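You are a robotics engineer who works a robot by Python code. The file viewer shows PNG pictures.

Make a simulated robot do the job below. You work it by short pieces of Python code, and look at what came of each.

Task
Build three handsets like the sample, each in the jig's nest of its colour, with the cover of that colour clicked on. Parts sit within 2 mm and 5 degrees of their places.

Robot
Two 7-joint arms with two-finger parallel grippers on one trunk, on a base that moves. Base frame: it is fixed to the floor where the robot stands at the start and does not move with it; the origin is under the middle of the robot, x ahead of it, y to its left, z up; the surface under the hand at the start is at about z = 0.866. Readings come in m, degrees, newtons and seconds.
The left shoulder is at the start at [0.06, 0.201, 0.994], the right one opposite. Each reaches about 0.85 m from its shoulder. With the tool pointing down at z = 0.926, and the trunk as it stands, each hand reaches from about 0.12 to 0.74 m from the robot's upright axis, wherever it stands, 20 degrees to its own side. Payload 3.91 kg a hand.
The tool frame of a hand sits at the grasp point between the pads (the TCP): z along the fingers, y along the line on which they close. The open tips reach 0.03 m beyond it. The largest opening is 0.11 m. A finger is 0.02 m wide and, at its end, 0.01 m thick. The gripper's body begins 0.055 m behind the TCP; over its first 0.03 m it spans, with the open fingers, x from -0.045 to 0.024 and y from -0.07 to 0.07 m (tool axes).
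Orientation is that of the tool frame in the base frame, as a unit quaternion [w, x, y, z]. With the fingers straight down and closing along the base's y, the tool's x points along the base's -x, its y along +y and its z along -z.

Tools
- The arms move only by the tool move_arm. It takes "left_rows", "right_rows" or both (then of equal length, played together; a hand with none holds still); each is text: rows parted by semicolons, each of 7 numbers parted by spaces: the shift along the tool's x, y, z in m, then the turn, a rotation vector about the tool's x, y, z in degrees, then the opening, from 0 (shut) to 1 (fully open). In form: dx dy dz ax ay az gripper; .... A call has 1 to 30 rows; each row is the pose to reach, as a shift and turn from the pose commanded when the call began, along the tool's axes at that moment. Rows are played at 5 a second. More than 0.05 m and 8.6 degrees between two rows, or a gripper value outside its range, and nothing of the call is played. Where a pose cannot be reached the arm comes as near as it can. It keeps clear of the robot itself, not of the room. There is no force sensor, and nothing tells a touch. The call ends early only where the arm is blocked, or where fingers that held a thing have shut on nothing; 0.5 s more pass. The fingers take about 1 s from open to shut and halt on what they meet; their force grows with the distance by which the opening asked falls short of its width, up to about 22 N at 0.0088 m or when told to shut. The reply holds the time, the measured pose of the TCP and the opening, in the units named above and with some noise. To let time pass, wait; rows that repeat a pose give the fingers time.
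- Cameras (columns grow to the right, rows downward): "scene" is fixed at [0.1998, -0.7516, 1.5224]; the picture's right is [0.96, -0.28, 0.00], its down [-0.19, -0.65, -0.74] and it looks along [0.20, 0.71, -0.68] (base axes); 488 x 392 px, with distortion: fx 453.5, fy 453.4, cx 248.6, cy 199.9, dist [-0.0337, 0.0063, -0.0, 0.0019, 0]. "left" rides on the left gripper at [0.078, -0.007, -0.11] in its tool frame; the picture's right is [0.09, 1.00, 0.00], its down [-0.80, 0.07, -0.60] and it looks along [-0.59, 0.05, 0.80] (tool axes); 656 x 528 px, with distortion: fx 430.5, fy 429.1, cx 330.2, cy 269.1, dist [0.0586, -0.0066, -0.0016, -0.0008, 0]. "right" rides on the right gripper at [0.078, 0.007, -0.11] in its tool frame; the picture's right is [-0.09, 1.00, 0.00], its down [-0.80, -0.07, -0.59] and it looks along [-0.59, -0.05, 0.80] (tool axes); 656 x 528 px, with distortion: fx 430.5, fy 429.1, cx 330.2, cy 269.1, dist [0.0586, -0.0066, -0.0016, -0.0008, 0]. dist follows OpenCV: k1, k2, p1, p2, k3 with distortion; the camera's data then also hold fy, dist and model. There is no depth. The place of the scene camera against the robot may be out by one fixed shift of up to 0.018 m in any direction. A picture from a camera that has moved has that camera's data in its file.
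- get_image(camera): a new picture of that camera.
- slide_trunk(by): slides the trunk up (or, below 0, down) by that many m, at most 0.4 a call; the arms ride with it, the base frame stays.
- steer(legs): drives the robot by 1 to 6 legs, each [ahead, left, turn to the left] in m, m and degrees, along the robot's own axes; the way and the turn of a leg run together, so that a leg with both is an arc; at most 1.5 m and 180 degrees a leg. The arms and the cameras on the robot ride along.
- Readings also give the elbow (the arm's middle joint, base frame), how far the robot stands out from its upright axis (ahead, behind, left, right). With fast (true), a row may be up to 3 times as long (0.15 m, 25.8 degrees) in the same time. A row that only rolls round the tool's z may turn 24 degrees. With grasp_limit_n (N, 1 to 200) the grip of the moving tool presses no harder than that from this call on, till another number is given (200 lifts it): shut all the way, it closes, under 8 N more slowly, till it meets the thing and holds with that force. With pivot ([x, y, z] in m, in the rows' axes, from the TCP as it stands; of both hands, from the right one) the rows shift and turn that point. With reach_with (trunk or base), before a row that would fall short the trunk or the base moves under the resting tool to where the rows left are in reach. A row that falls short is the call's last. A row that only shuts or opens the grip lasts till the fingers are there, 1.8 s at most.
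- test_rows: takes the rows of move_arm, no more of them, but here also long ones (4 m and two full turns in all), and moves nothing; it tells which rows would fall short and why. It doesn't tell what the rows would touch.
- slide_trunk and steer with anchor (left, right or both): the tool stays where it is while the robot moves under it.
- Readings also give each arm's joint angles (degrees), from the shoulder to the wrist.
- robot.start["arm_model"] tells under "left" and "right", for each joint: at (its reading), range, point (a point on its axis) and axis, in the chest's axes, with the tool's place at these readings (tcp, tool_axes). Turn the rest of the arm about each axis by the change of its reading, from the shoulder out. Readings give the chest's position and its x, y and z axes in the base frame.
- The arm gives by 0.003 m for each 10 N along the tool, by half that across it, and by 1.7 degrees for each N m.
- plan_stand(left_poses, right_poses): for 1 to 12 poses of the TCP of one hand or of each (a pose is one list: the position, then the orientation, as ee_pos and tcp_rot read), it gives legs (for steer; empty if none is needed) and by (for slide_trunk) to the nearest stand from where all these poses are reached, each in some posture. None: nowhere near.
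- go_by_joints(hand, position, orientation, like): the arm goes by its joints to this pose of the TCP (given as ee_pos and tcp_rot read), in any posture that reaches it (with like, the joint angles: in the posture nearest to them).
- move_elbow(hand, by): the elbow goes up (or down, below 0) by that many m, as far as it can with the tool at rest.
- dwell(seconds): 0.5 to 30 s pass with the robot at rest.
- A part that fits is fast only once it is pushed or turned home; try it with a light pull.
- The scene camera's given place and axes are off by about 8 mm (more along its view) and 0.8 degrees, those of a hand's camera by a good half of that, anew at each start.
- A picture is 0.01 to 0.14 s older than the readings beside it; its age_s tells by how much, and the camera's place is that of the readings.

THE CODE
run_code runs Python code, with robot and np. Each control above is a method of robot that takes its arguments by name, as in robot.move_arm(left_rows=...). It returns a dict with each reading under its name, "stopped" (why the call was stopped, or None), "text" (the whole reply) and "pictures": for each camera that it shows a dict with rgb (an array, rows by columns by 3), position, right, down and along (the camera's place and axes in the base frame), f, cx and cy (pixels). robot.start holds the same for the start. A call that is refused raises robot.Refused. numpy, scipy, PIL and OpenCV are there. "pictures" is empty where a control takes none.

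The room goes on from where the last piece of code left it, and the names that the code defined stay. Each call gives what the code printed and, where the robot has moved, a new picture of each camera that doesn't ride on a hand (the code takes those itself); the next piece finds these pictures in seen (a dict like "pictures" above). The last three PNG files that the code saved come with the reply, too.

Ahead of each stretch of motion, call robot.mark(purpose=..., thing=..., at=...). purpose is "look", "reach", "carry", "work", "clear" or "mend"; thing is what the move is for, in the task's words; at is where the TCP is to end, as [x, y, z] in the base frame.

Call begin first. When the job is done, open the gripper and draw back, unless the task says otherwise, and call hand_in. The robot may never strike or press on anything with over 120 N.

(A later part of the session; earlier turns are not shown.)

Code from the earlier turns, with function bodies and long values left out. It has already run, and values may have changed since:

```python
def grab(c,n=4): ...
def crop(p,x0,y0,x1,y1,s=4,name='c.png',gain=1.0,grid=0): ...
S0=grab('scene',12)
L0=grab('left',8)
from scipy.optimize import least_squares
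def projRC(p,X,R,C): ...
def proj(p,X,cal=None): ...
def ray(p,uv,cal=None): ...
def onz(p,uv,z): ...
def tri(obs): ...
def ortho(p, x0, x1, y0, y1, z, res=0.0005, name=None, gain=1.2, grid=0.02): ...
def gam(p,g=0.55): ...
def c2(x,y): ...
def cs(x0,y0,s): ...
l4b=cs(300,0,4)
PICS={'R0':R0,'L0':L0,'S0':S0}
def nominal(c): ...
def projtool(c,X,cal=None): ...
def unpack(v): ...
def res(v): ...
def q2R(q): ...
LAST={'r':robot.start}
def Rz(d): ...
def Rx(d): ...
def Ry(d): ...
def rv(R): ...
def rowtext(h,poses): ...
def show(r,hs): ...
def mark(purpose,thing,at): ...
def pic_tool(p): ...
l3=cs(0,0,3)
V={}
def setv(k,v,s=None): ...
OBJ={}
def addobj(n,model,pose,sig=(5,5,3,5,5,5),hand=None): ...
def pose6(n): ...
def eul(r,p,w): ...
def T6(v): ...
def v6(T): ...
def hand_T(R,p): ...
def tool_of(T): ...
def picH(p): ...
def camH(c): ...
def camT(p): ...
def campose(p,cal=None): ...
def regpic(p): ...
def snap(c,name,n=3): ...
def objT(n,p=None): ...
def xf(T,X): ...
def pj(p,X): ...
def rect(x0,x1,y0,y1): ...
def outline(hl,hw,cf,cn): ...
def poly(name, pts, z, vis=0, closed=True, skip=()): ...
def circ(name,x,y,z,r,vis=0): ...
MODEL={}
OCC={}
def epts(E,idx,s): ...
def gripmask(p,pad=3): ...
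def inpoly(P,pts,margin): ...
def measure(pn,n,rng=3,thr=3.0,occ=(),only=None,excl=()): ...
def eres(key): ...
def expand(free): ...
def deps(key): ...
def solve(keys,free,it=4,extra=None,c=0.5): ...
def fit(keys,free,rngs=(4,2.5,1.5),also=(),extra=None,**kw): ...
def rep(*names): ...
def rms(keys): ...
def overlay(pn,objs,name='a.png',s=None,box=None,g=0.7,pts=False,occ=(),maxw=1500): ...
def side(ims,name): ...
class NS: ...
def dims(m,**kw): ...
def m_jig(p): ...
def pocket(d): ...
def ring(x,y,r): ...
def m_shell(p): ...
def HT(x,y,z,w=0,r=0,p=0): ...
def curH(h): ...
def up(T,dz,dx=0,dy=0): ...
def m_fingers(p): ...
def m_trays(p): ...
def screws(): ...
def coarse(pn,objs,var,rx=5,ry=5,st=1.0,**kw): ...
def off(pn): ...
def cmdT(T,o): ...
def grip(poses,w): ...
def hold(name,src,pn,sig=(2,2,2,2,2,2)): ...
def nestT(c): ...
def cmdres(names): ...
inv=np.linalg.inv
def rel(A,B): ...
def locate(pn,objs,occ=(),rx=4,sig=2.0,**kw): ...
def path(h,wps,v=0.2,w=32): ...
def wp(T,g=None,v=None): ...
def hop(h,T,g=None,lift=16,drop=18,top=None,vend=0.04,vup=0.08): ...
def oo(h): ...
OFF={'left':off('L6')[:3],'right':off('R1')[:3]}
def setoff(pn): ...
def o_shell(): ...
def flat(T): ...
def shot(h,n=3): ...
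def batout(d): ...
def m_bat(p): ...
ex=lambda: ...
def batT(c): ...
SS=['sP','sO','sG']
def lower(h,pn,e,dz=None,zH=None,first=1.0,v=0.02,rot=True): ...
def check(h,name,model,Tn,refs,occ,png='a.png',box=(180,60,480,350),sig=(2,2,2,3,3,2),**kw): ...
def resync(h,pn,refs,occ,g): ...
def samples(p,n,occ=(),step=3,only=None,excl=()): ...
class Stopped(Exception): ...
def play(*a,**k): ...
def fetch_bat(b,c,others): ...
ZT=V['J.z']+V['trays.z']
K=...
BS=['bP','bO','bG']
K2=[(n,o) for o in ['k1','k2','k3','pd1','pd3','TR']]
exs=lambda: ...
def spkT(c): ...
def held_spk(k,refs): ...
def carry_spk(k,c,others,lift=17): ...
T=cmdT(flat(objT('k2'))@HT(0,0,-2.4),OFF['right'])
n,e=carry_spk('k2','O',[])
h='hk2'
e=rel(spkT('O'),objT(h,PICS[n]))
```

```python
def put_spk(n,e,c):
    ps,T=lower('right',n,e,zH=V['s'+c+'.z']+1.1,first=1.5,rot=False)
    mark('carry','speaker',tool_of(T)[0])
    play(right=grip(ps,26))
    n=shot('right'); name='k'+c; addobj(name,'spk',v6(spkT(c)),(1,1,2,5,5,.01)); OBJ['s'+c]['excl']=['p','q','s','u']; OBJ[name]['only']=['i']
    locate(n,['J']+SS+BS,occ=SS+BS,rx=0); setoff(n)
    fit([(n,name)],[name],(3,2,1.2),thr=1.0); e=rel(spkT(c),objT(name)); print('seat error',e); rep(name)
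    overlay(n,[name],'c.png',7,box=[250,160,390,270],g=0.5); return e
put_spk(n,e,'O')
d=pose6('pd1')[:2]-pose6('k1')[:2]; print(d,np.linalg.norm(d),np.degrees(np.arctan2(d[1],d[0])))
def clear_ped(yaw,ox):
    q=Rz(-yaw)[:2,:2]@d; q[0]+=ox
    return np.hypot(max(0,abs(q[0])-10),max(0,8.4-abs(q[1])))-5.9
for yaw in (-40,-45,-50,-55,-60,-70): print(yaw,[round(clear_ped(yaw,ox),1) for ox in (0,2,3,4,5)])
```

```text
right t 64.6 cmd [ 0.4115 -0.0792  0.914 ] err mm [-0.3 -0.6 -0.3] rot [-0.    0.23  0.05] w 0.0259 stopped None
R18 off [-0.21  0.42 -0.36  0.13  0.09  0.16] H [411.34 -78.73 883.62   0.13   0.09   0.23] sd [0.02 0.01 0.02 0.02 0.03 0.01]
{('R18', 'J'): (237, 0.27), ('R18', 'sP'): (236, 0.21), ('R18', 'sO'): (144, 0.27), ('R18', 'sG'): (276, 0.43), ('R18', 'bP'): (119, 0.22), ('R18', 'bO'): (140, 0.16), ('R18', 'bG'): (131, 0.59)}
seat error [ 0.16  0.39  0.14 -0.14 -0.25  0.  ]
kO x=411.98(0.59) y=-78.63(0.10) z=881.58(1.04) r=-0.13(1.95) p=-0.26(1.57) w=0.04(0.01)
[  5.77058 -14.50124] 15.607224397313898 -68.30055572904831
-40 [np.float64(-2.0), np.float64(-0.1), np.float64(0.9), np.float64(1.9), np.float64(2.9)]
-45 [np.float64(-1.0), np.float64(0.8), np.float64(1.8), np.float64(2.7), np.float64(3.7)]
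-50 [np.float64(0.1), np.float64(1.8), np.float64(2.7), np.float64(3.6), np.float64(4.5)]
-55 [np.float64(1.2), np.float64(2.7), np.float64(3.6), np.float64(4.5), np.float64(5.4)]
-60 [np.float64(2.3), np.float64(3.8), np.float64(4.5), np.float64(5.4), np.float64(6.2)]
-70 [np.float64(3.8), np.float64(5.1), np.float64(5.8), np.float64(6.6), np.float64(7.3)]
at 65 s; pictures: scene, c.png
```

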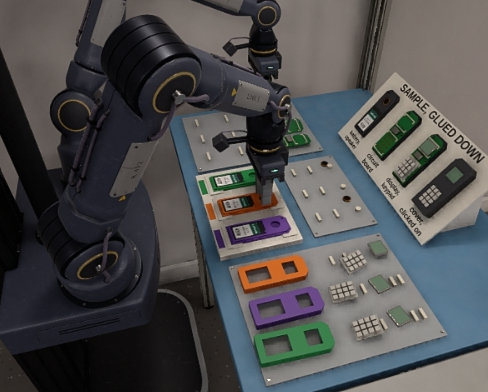

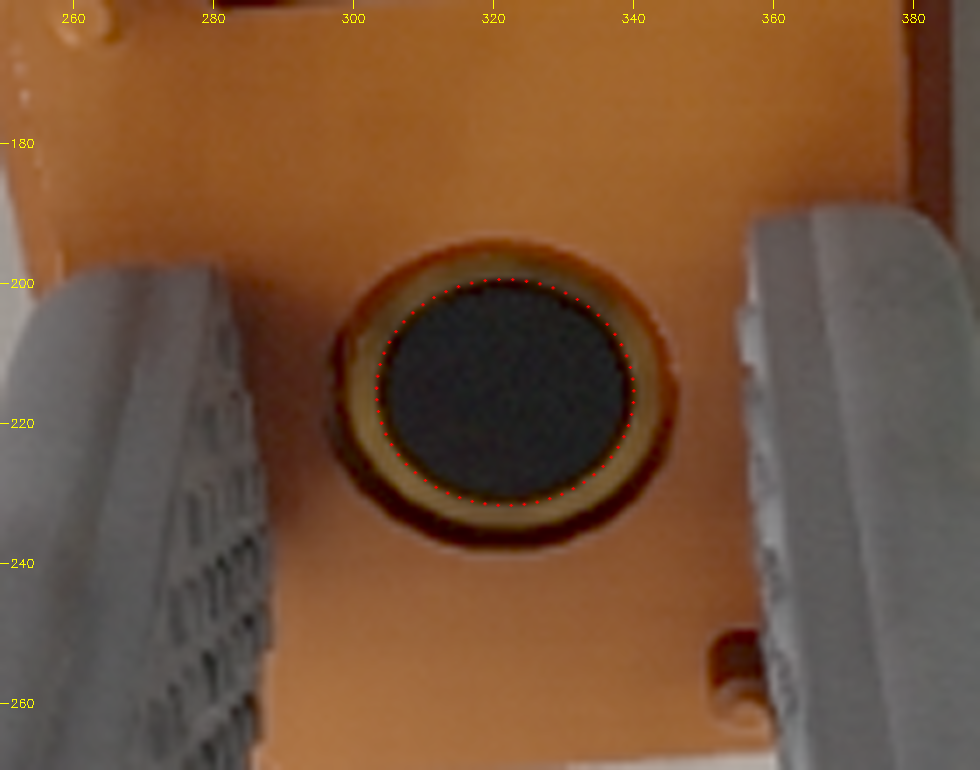

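```python
A,_=tri([(L0,c2(706,597)),(S0,l3(1016,400))]); C,dd=ray(S0,l3(1187,217)); B=C+dd[0]*(A[1]-C[1])/dd[0,1]; print('sample board',A,B)
assert A[2]+(0.69-A[0])*(B[2]-A[2])/(B[0]-A[0])<0.925
def held_spk(k,refs,x0=0):
    h='h'+k; n=shot('right'); locate(n,refs,rx=0,occ=[k,'pd1']); setoff(n)
    z=V[k+'.z']-picH(PICS[n])[2,3]
    addobj(h,'spk',(x0,0,z,0,0,0),(2,.15,.15,1,1,.01),hand=True); OBJ[h]['only']=['i','t']
    print(coarse(n,[h],h,rx=2.5,ry=0,st=0.5,only=['i'])); fit([(n,h)],[h],(1.5,1.2),thr=1.0); rep(h); rms([(n,h)])
    overlay(n,[h],'b.png',5,box=[240,150,400,280],g=0.5)
    assert 0.016<LAST['r']['right_grip_width']<0.0185 and 1.3<V[h+'.z']<3.6
Tg=HT(*pose6('k1')[:3],-52)@HT(-3,0,-2.3)
T=cmdT(Tg,[0.5,0,-0.3])
mark('reach','speaker',tool_of(T)[0])
play(right=hop('right',up(T,12),28,lift=12,drop=12))
n=shot('right'); locate(n,['TR','pd1','k1'],rx=2,occ=['pd1']); setoff(n); measure(n,'F',1.5,thr=1.5)
print(rel(Tg,picH(PICS[n])))
overlay(n,['k1','k3','pd1','TR','F'],'a.png',2,box=[0,0,656,350],occ=['pd1']);
```

```text
sample board [0.67712 0.12162 0.86451] [0.8051  0.12162 1.01803]
right t 67.8 cmd [0.5888 0.0132 0.91  ] err mm [ 0.9 -0.1 -0.3] rot [-0.15 -0.05  0.05] w 0.0288 stopped None
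R19 off [ 0.06  0.65 -0.3  -0.22 -0.24  0.04] H [588.82  13.84 879.67  -0.22  -0.24 -51.96] sd [0.05 0.04 0.07 0.05 0.05 0.03]
{('R19', 'TR'): (75, 0.13), ('R19', 'pd1'): (24, 0.53), ('R19', 'k1'): (66, 0.37)}
[-0.78  0.05 12.   -0.22 -0.24  0.04]
at 68 s; pictures: scene, a.png
```

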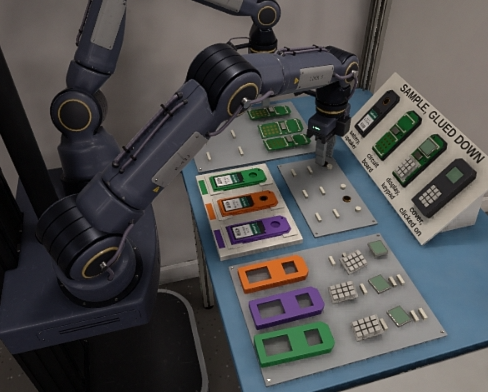

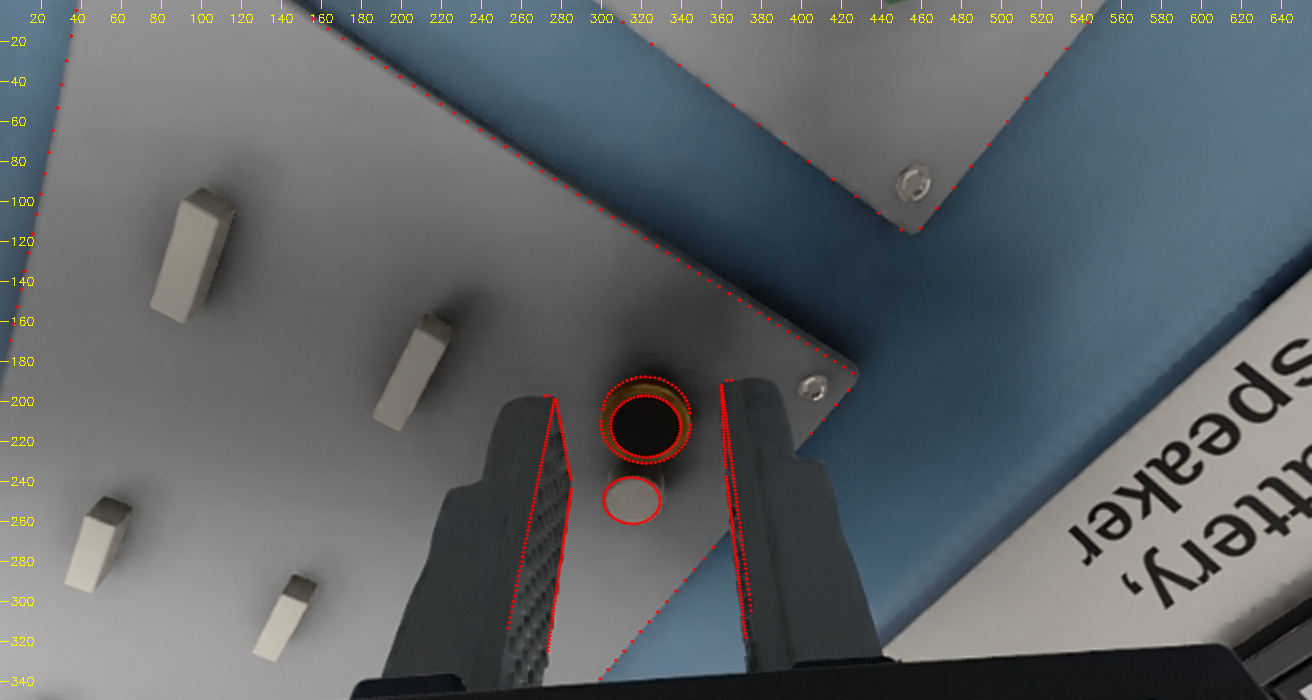

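```python
def carry_spk(k,c,others,lift=20):
    h='h'+k
    T=cmdT(flat(spkT(c))@inv(flat(T6(pose6(h)))),[-0.3,0.4,-0.4])
    mark('carry','speaker',tool_of(up(T,4))[0])
    play(right=hop('right',flat(up(T,9.5)),lift=lift,drop=12))
    n=shot('right'); locate(n,['J']+SS+BS,occ=[h]+SS+BS+others); setoff(n)
    b=pose6('s'+c); fit([(n,'s'+c)],['s'+c+':xyw'],(1.5,1.2),thr=1.5); print('shell moved',(pose6('s'+c)-b).round(2))
    fit([(n,h)],[h],(1.5,1.2),thr=1.0); rep(h); e=rel(spkT(c),objT(h,PICS[n])); print(e)
    overlay(n,[h,'s'+c],'a.png',7,box=[240,150,400,280],occ=[h],g=0.5); return n,e
T=cmdT(Tg,OFF['right'])
mark('reach','speaker',tool_of(T)[0])
play(right=grip(path('right',[wp(T,24,0.025)]),0))
held_spk('k1',['TR','pd1'],3)
n,e=carry_spk('k1','G',[])
```

```text
right t 69.7 cmd [0.5892 0.0125 0.898 ] err mm [-0.4 -0.4 -0.5] rot [ 0.1  -0.05  0.05] w 0.0171 stopped None
R20 off [-0.24  0.95  0.1  -0.05 -0.06 -0.01] H [588.97  13.49 868.07  -0.05  -0.06 -52.01] sd [0.04 0.04 0.06 0.05 0.06 0.03]
{('R20', 'TR'): (59, 0.15), ('R20', 'pd1'): (20, 0.28)}
(np.float64(0.5), np.float64(0.0))
hk1 x=3.63(0.11) y=-0.03(0.06) z=1.92(0.15) r=0.04(0.77) p=-0.80(0.61) w=0.00(0.01)
{('R20', 'hk1'): (45, 0.08)}
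right t 73.0 cmd [0.4079 0.0008 0.9195] err mm [ 1.5 -0.7 -1. ] rot [-0.    0.34 -0.05] w 0.0171 stopped None
R21 off [-0.03  0.23 -0.04 -0.04  0.36 -0.1 ] H [407.88   0.99 889.42  -0.04   0.36   0.17] sd [0.03 0.02 0.06 0.03 0.03 0.01]
{('R21', 'J'): (193, 0.18), ('R21', 'sP'): (11, 0.51), ('R21', 'sO'): (190, 0.32), ('R21', 'sG'): (184, 0.18), ('R21', 'bO'): (129, 0.1), ('R21', 'bG'): (137, 0.14)}
shell moved [ 0.12 -0.01  0.    0.    0.   -0.01]
hk1 x=3.61(0.11) y=-0.08(0.07) z=1.92(0.15) r=-0.86(0.80) p=-0.68(0.64) w=0.00(0.01)
[ 0.14 -0.21  9.84 -0.9  -0.32 -0.09]
at 73 s; pictures: scene, b.png, a.png
```

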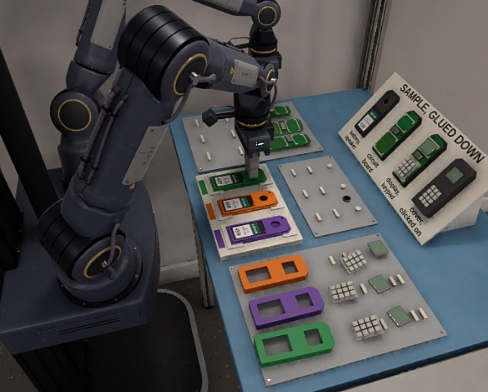

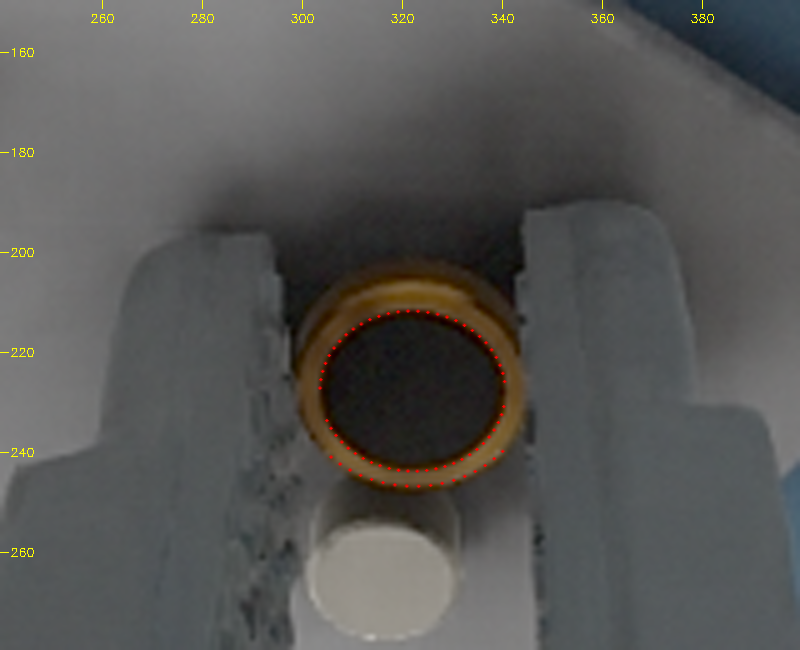

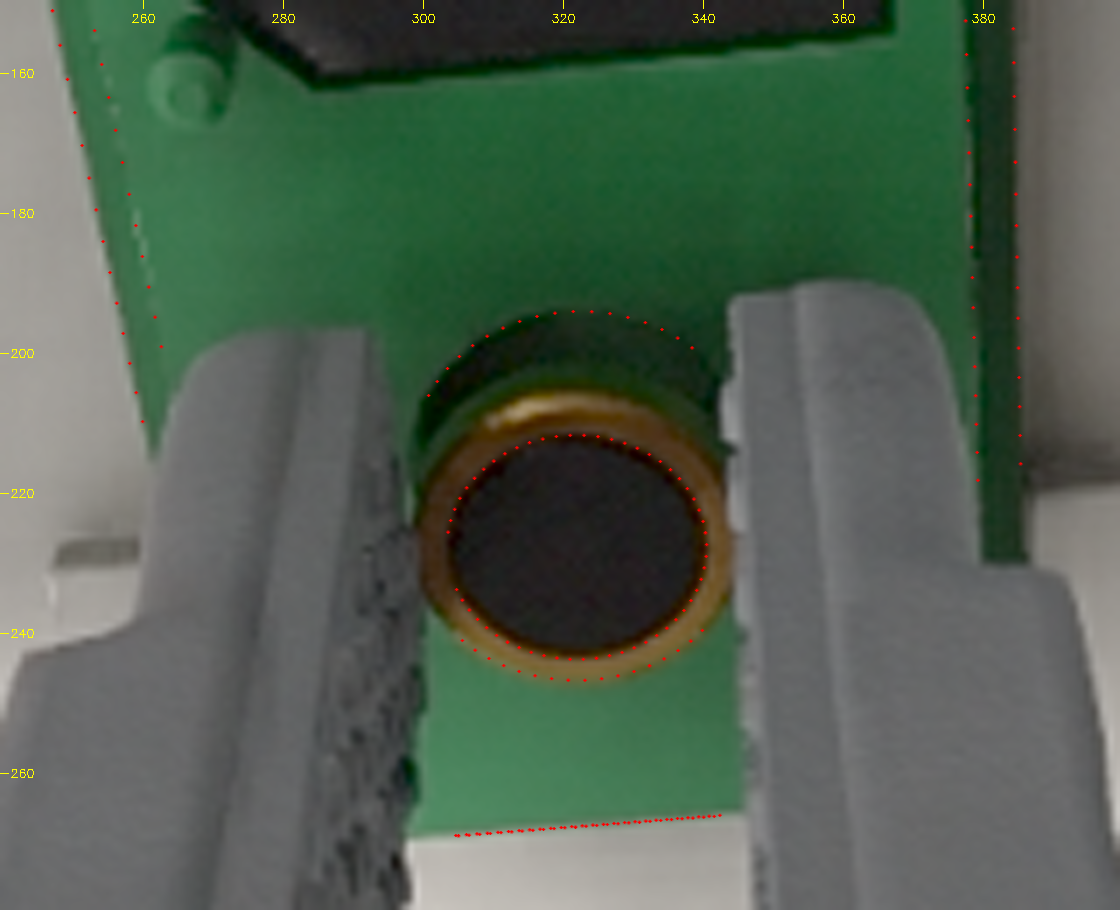

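```python
es=put_spk(n,e,'G'); assert max(abs(es[3:5]))<4 and max(abs(es[:2]))<1.2
Tg=HT(*pose6('k3')[:3],0)@HT(-0.5,0,-2.5)
T=cmdT(Tg,[0.5,-0.1,-0.3])
mark('reach','speaker',tool_of(T)[0])
play(right=hop('right',up(T,7),27,lift=12,drop=16))
n=shot('right'); locate(n,['TR','pd3','k3'],rx=2); setoff(n); e=rel(Tg,picH(PICS[n])); print(e); assert max(abs(e[:2]))<2 and abs(e[2]-7)<1.5
T=cmdT(Tg,OFF['right'])
play(right=grip(path('right',[wp(T,24,0.025)]),0))
held_spk('k3',['TR','pd3'],0.5)
n,e=carry_spk('k3','P',[])
```

```text
right t 74.4 cmd [0.4078 0.001  0.9136] err mm [-0.3  0.3 -0.1] rot [-0.23 -0.   -0.16] w 0.0258 stopped None
R22 off [ 0.07  0.42 -0.09 -0.17 -0.07 -0.15] H [407.84   1.39 883.52  -0.17  -0.07   0.12] sd [0.04 0.02 0.06 0.03 0.03 0.02]
{('R22', 'J'): (170, 0.22), ('R22', 'sP'): (8, 0.63), ('R22', 'sO'): (163, 0.28), ('R22', 'sG'): (146, 0.19), ('R22', 'bO'): (126, 0.17), ('R22', 'bG'): (145, 0.19)}
seat error [ 0.06  0.51  0.03 -0.12 -0.78  0.  ]
kG x=411.42(0.60) y=1.65(0.10) z=881.51(1.03) r=-0.12(1.93) p=-0.78(1.55) w=0.27(0.01)
right t 77.2 cmd [ 0.5892 -0.116   0.9046] err mm [ 0.6 -0.5 -0.3] rot [-0.23  0.11  0.11] w 0.0258 stopped None
R23 off [ 0.85 -0.21 -0.96 -0.25 -0.08  0.22] H [ 590.05 -116.19  873.6    -0.25   -0.08    0.22] sd [0.08 0.05 0.13 0.05 0.05 0.03]
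{('R23', 'TR'): (92, 0.14), ('R23', 'pd3'): (13, 0.19), ('R23', 'k3'): (78, 0.14)}
[ 0.35 -0.11  6.34 -0.25 -0.08  0.22]
right t 78.8 cmd [ 0.5888 -0.1159  0.8982] err mm [ 0.4 -1.2 -1.4] rot [ 0.11 -0.11  0.23] w 0.017 stopped None
R24 off [ 1.13 -0.52 -1.62  0.18 -0.05  0.23] H [ 589.98 -116.39  866.6     0.18   -0.05    0.23] sd [0.21 0.17 0.28 0.05 0.05 0.04]
{('R24', 'TR'): (94, 0.23), ('R24', 'pd3'): (17, 0.35)}
(np.float64(-0.25), np.float64(0.0))
hk3 x=0.36(0.12) y=-0.00(0.07) z=3.17(0.15) r=-0.15(0.81) p=-0.51(0.69) w=0.00(0.01)
{('R24', 'hk3'): (43, 0.11)}
right t 81.3 cmd [ 0.4119 -0.1597  0.9182] err mm [ 1.2 -0.1  0.6] rot [ 0.11 -0.11  0.06] w 0.017 stopped None
R25 off [ 0.07 -0.25 -0.23  0.26 -0.13  0.19] H [ 411.99 -159.93  887.98    0.26   -0.13    0.24] sd [0.03 0.02 0.05 0.03 0.03 0.01]
{('R25', 'J'): (196, 0.21), ('R25', 'sP'): (187, 0.16), ('R25', 'sO'): (219, 0.32), ('R25', 'bP'): (134, 0.14), ('R25', 'bO'): (124, 0.15)}
shell moved [-0.02  0.03  0.    0.    0.    0.02]
hk3 x=0.36(0.11) y=0.02(0.07) z=3.16(0.15) r=0.21(0.80) p=-0.48(0.66) w=0.00(0.01)
[ 0.38 -0.68  9.66  0.48 -0.6   0.16]
at 81 s; pictures: scene, c.png, b.png, a.png
```

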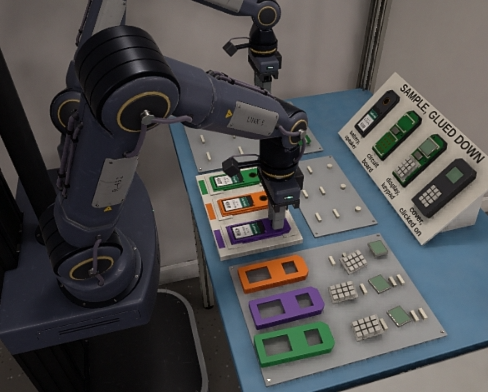

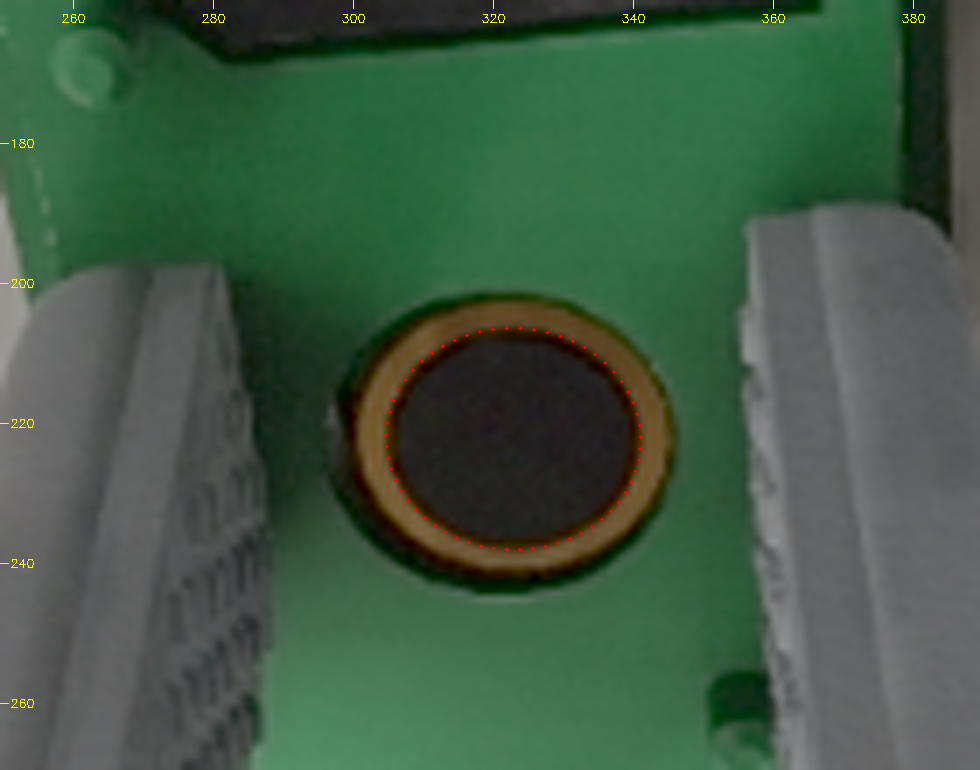

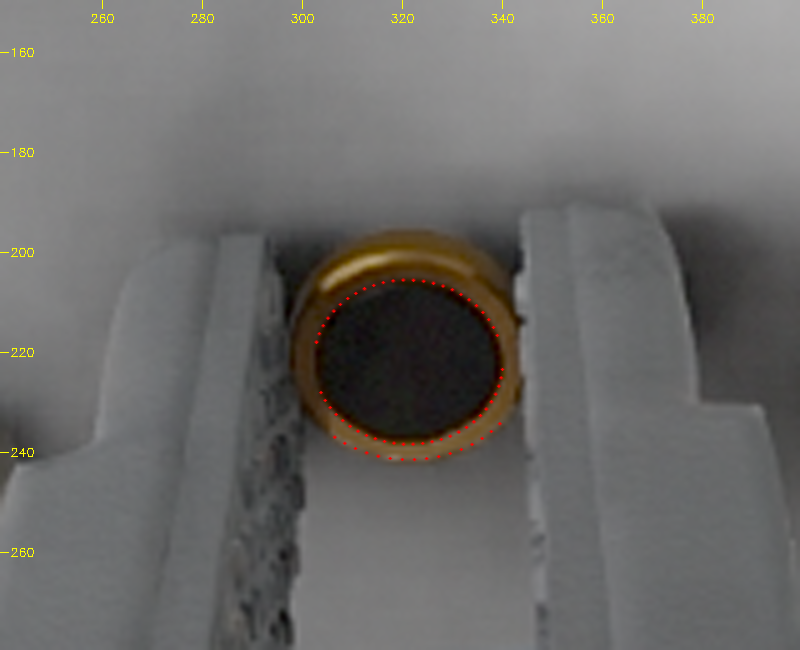

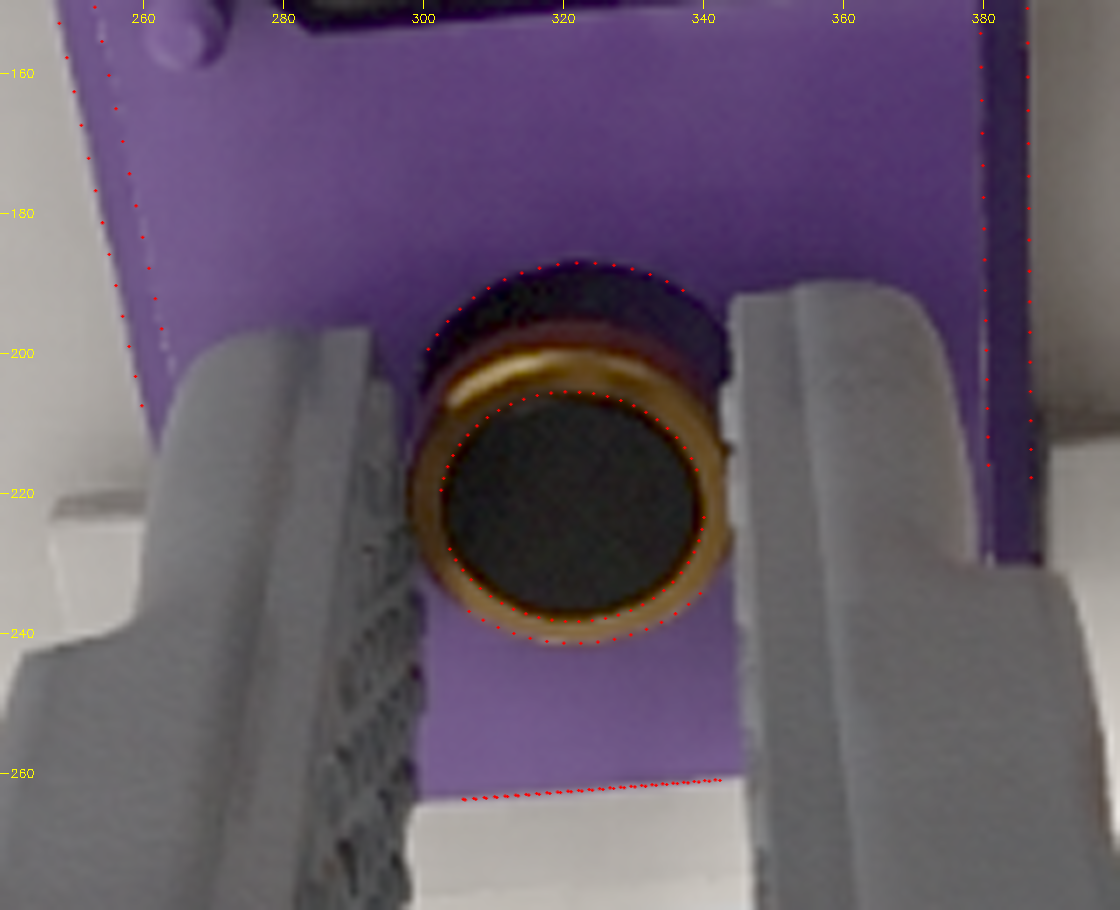

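```python
ps,T=lower('right',n,np.array([0.55,-0.55,0,0,0,0]),zH=V['sP.z']+0.8,first=1.2,rot=False)
mark('carry','speaker',tool_of(T)[0])
play(right=grip(ps,26))
n=shot('right'); name='kP'; addobj(name,'spk',v6(spkT('P')),(1,1,2,5,5,.01)); OBJ['sP']['excl']=['p','q','s','u']; OBJ[name]['only']=['i']
locate(n,['J']+SS+BS,occ=SS+BS,rx=0); setoff(n)
fit([(n,name)],[name],(3,2,1.2),thr=1.0); print('seat error',rel(spkT('P'),objT(name)))
overlay(n,[name],'c.png',5,box=[250,160,390,270],g=0.5)
L12=PICS['L12']
ortho(gam(L12,.8),0.465,0.60,0.225,0.285,0.8754,0.0001,'a.png',1.2,0.01)
ortho(gam(PICS['R17'],.8),0.375,0.445,-0.03,0.03,0.88245,0.0001,'b.png',1.2,0.01);
```

```text
right t 82.8 cmd [ 0.4114 -0.1591  0.9135] err mm [ 0.9 -1.5  0.3] rot [ 0.11 -0.11  0.18] w 0.0261 stopped None
R26 off [ 0.47 -0.22 -0.62  0.24 -0.14  0.19] H [ 411.84 -159.36  882.89    0.24   -0.14    0.24] sd [0.03 0.02 0.05 0.03 0.03 0.01]
{('R26', 'J'): (178, 0.23), ('R26', 'sP'): (145, 0.14), ('R26', 'sO'): (195, 0.28), ('R26', 'bP'): (139, 0.16), ('R26', 'bO'): (130, 0.14)}
seat error [ 0.36  0.21  0.07 -0.13 -0.55  0.  ]
at 83 s; pictures: scene, c.png, a.png, b.png
```

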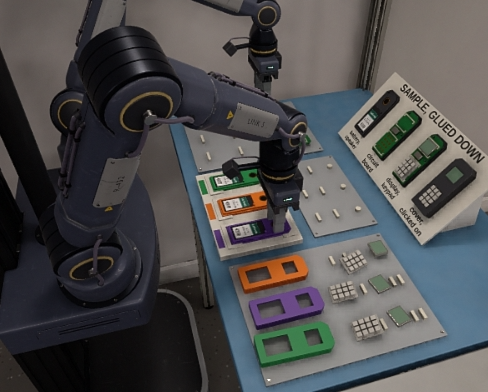

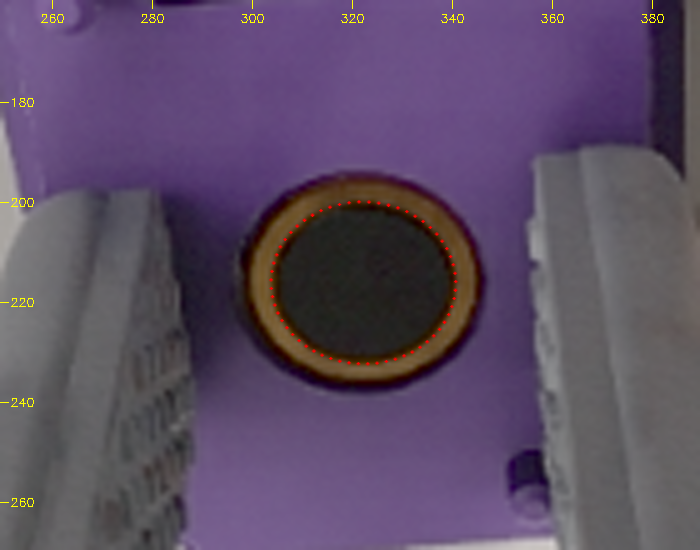

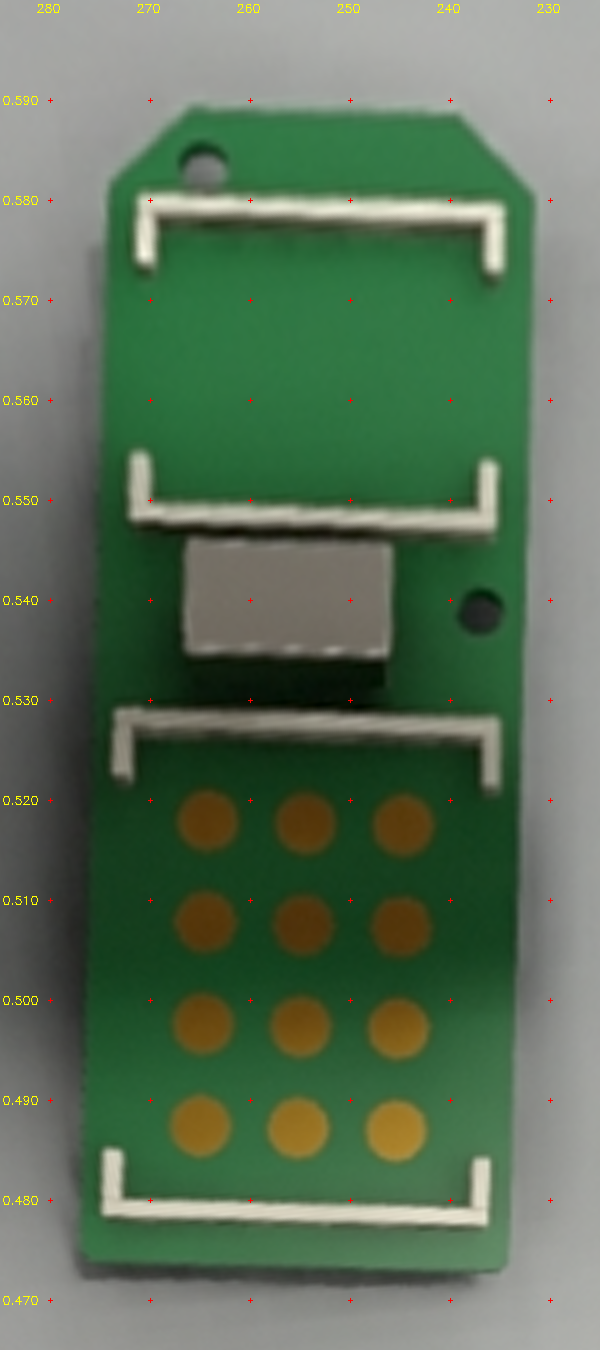

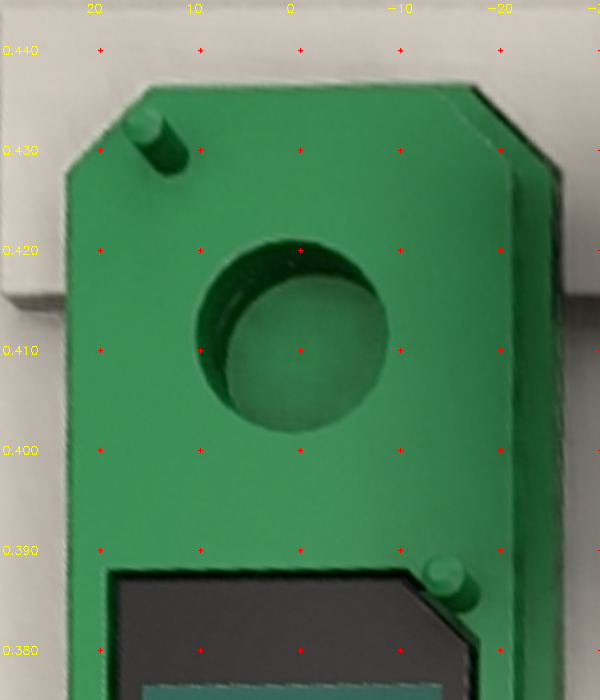

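```python
dims('pcb',hl=(58,1),hw=(21.3,1),cf=(8,1),cn=(.8,.2),t=(1.6,.3),dx=(-28.8,1),px=(10.2,.3),py=(9.8,.3),dr=(3,.3),h=(1.6,1),
     kx=(-28.7,1),kl=(23.6,1),kw=(17.6,1),sx=(31.6,1),sl=(14.5,1),sw=(16.6,1),wt=(1.8,.5),leg=(5,1),
     h1x=(52,1),h1y=(12,1),h2x=(8,1),h2y=(-16.5,1),hr=(2.4,.5),c0=(1.2,1),c1=(12,1),c2=(-7.7,1),c3=(12.7,1),ch=(4.8,2))
def ubr(cx,l,w,t,leg,s):
    P=[(l+t,-w-t),(l+t,w+t),(l-leg,w+t),(l-leg,w),(l,w),(l,-w),(l-leg,-w),(l-leg,-w-t)]
    return [(cx+s*a,s*b) for a,b in P]
def brs(d): return [('kf',ubr(d.kx,d.kl,d.kw,d.wt,d.leg,1)),('kn',ubr(d.kx,d.kl,d.kw,d.wt,d.leg,-1)),('sf',ubr(d.sx,d.sl,d.sw,d.wt,d.leg,1)),('sn',ubr(d.sx,d.sl,d.sw,d.wt,d.leg,-1))]
def m_pcb(p):
    d=NS('pcb'); o=outline(d.hl,d.hw,d.cf,d.cn); E=poly('t',o,0,-1)+poly('b',o,-d.t,1)
    for i in range(4):
        for j in range(3): E+=circ('d',d.dx+(i-1.5)*d.px,(j-1)*d.py,0.05,d.dr)
    for nme,P in brs(d): E+=poly(nme,P,d.h)
    return E+circ('h1',d.h1x,d.h1y,0,-d.hr)+circ('h2',d.h2x,d.h2y,0,-d.hr)+poly('c',rect(d.c0,d.c1,d.c2,d.c3),d.ch)
def o_pcb():
    d=NS('pcb'); o=outline(d.hl,d.hw,d.cf,d.cn)
    return [(o,0,[]),(o,-d.t,[]),(rect(d.c0,d.c1,d.c2,d.c3),d.ch,[])]+[(P,d.h,[]) for _,P in brs(d)]
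MODEL['pcb']=m_pcb; OCC['pcb']=o_pcb
addobj('c3','pcb',(531.2,253.7,875.4,0,0,-1.35),(3,3,1,.05,.05,2)); addobj('c1','pcb',(531.5,111.5,875.4,0,0,0),(3,3,1,.05,.05,2))
# the leaning board: start from picked dots
loc=np.array([(-44.1,-9.8,0),(-44.1,9.8,0),(-13.5,-9.8,0),(-13.5,9.8,0),(8,-16.5,0)])
u12=np.array([l3(340,330),l3(461,357),l3(389,537),l3(499,566),l3(381,650)]); u0=np.array([l4b(496,591),l4b(585,608),l4b(469,720),l4b(554,738),l4b(422,798)])
s=least_squares(lambda v:np.r_[(pj(L12,xf(T6(v),loc))-u12).ravel(),(pj(L0,xf(T6(v),loc))-u0).ravel()],[537,172,873,20,0,0]); print(s.x,s.fun.round(1))
addobj('c2','pcb',s.x,(3,3,3,3,3,3))
fit([('L12','c3')],['pcb'],(2,1.5)); fit([('L0','c1'),('L12','c1')],['c1'],(4,2,1.5))
KB=[('L12','c1'),('L12','c2'),('L12','c3'),('L0','c1'),('L0','c2'),('L0','c3'),('R11','c1'),('R0','c1'),('L1','c1'),('L1','c2'),('L1','c3'),('L12','TR')]
fit(KB,['c1','c2','c3','pcb','L12'],(2,1.5,1.2,1.2),extra=lambda:np.array([(V['c1.z']-V['c3.z'])/.05])); rep('c1','c2','c3','pcb'); rms(KB); print(off('L12'))
overlay('L12',['c1','c2','c3'],'a.png',4,box=[0,40,420,320]); overlay('R11',['c1'],'b.png',4)
# pins
dims('pin',x1=(52,1),y1=(12,1),x2=(8,1),y2=(-16.7,1),r=(1.8,.3),h=(4.3,2),rt=(1,.4),ht=(5.5,2))
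MODEL['pin']=lambda p:(lambda d: sum([circ('b',x,y,0,d.r,1)+circ('m',x,y,d.h,d.r,1)+circ('t',x,y,d.ht,d.rt) for x,y in ((d.x1,d.y1),(d.x2,d.y2))],[]))(NS('pin'))
for o in ['sP','sO','sG','shG','shO']: addobj('pin'+o,'pin',(0,)*6); OBJ['pin'+o]['parent']=o
KP=[('R17','pinsG'),('R17','pinsP'),('L2','pinshO'),('L3','pinshG'),('R21','pinsO'),('R25','pinsO')]
fit(KP,['pin'],(2,1.5,1,1),thr=1.5); rep('pin')
side([overlay(k[0],[k[1]],None,6) for k in [KP[0],KP[2],KP[3]]],'c.png')
```

```text
[536.79608 172.13394 874.69115  20.56069  -0.12056   0.73409] [ 0.  -0.2  0.2 -0.  -0.3 -0.1 -0.1 -0.3  0.2 -0.  -0.   0.3  0.   0.3 -0.1  0.3 -0.2  0.2  0.4  0.1]
c1 x=532.43(0.04) y=111.27(0.02) z=875.14(0.04) r=-0.05(0.04) p=0.05(0.03) w=0.07(0.02)
c2 x=536.47(0.05) y=172.26(0.03) z=874.88(0.07) r=20.43(0.11) p=-0.21(0.06) w=1.01(0.04)
c3 x=531.04(0.05) y=254.17(0.04) z=875.23(0.06) r=0.03(0.05) p=0.05(0.04) w=-1.37(0.03)
pcb hl=58.06(0.04) hw=21.48(0.03) cf=7.95(0.07) cn=1.13(0.10) t=0.22(0.07) dx=-28.83(0.04) px=10.20(0.01) py=9.82(0.02) dr=2.92(0.01) h=4.61(0.05) kx=-29.81(0.04) kl=23.13(0.02) kw=17.20(0.03) sx=29.32(0.05) sl=14.26(0.02) sw=16.27(0.04) wt=1.64(0.02) leg=4.99(1.00) h1x=52.03(0.08) h1y=11.92(0.06) h2x=8.20(0.06) h2y=-17.02(0.05) hr=2.36(0.03) c0=0.12(0.05) c1=11.24(0.06) c2=-7.98(0.04) c3=12.02(0.05) ch=5.63(0.05)
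{('L12', 'c1'): (269, 0.1), ('L12', 'c2'): (443, 0.19), ('L12', 'c3'): (593, 0.14), ('L0', 'c1'): (320, 0.17), ('L0', 'c2'): (319, 0.12), ('L0', 'c3'): (211, 0.14), ('R11', 'c1'): (439, 0.14), ('R0', 'c1'): (149, 0.19), ('L1', 'c1'): (55, 0.11), ('L1', 'c2'): (52, 0.13), ('L1', 'c3'): (69, 0.24), ('L12', 'TR'): (63, 0.12)}
[-0.53392  1.15155  0.91535 -0.15874  0.22084 -0.1097 ]
pin x1=52.14(0.03) y1=12.11(0.03) x2=8.16(0.02) y2=-17.01(0.02) r=1.95(0.02) h=4.82(0.04) rt=0.98(0.02) ht=6.00(0.04)
at 83 s; pictures: a.png, b.png, c.png
```

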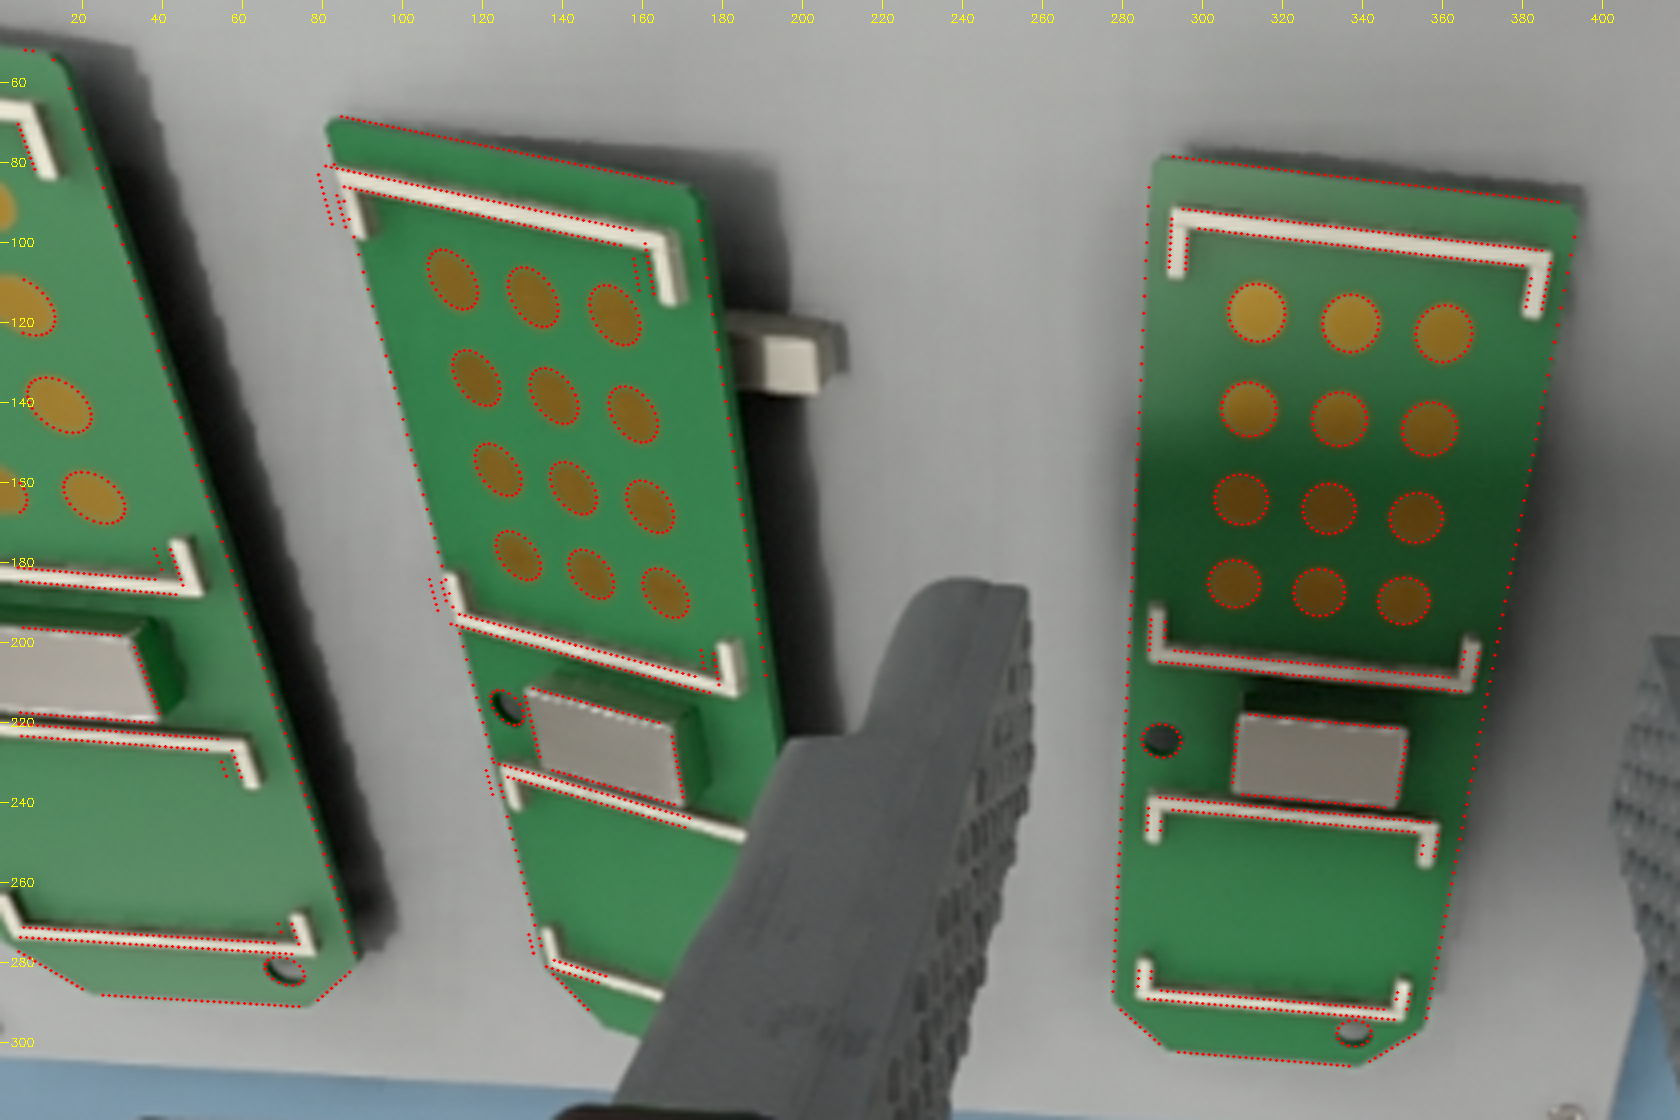

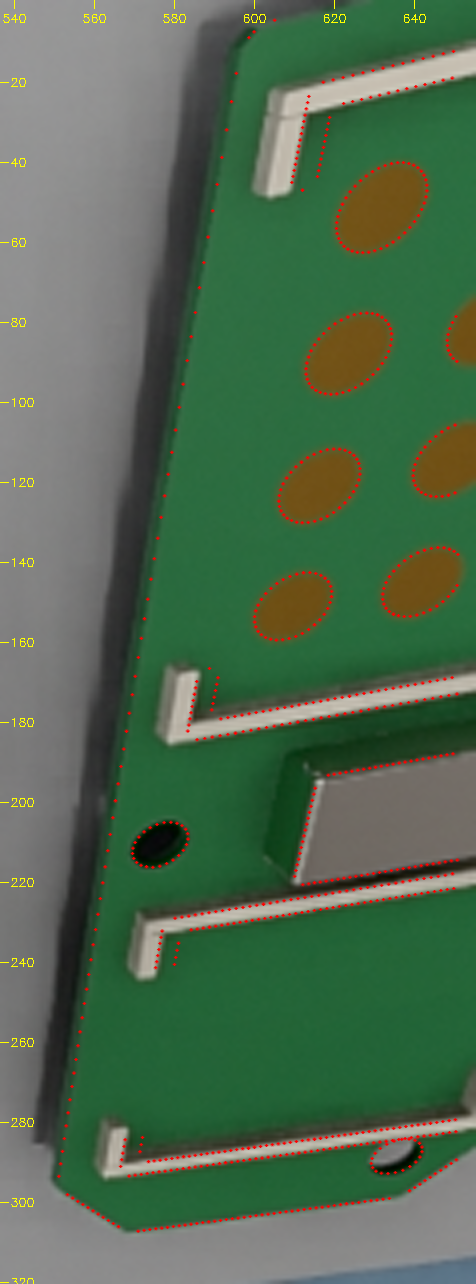

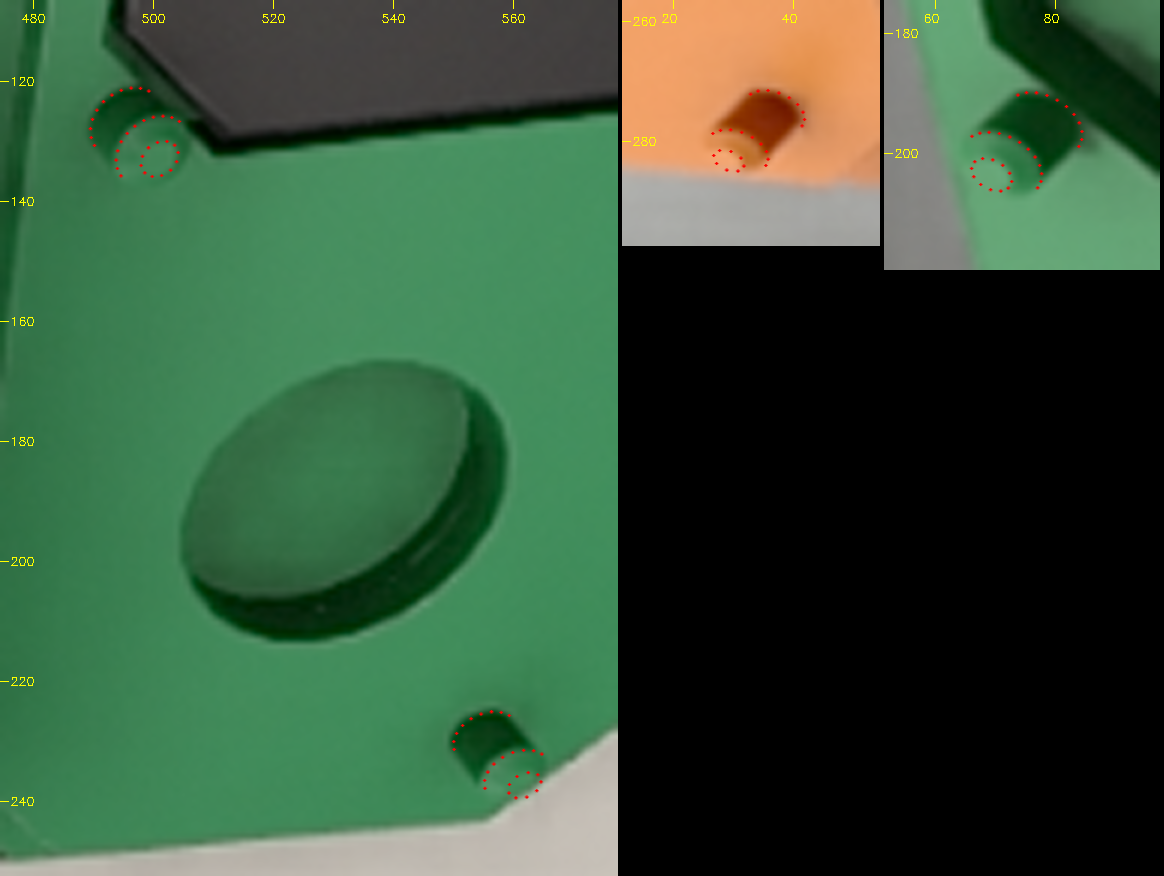

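```python
dims('pcb',t=(1.6,.1),h=(1.8,.3),kx=(-28.8,.3),kl=(23.5,1),kw=(17.5,1),sx=(31.2,1),sl=(14.5,1),sw=(16.5,1),wt=(1.6,.5),leg=(4.5,1))
fit(KB,['c1','c2','c3','pcb','L12'],(1.5,1.2,1.0,1.0),extra=lambda:np.array([(V['c1.z']-V['c3.z'])/.05])); rep('c1','c2','c3','pcb'); rms(KB); print(off('L12'))
overlay('L12',['c1','c2','c3'],'a.png',4,box=[0,40,420,320]); overlay('R11',['c1'],'b.png',7,box=[540,150,656,320]);
```

```text
c1 x=532.53(0.04) y=111.23(0.02) z=875.16(0.04) r=-0.02(0.04) p=0.01(0.03) w=0.06(0.02)
c2 x=536.67(0.05) y=172.29(0.03) z=874.91(0.06) r=20.37(0.08) p=-0.37(0.05) w=1.08(0.03)
c3 x=531.11(0.05) y=254.21(0.03) z=875.18(0.05) r=0.00(0.05) p=0.03(0.04) w=-1.37(0.03)
pcb hl=57.91(0.03) hw=21.47(0.03) cf=7.95(0.07) cn=1.00(0.10) t=1.83(0.06) dx=-28.95(0.03) px=10.20(0.01) py=9.81(0.02) dr=2.91(0.01) h=2.21(0.03) kx=-28.92(0.04) kl=23.44(0.02) kw=17.44(0.02) sx=31.07(0.04) sl=14.45(0.02) sw=16.46(0.03) wt=1.69(0.02) leg=5.00(0.06) h1x=51.85(0.09) h1y=11.98(0.07) h2x=8.05(0.06) h2y=-17.02(0.05) hr=2.35(0.03) c0=-0.02(0.05) c1=11.09(0.05) c2=-7.98(0.04) c3=12.00(0.04) ch=5.65(0.05)
{('L12', 'c1'): (275, 0.1), ('L12', 'c2'): (459, 0.09), ('L12', 'c3'): (591, 0.12), ('L0', 'c1'): (319, 0.15), ('L0', 'c2'): (320, 0.11), ('L0', 'c3'): (220, 0.11), ('R11', 'c1'): (468, 0.12), ('R0', 'c1'): (150, 0.22), ('L1', 'c1'): (55, 0.12), ('L1', 'c2'): (48, 0.12), ('L1', 'c3'): (72, 0.18), ('L12', 'TR'): (62, 0.16)}
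[-0.60974  1.14403  0.91821 -0.16725  0.20101 -0.09164]
at 83 s; pictures: a.png, b.png
```

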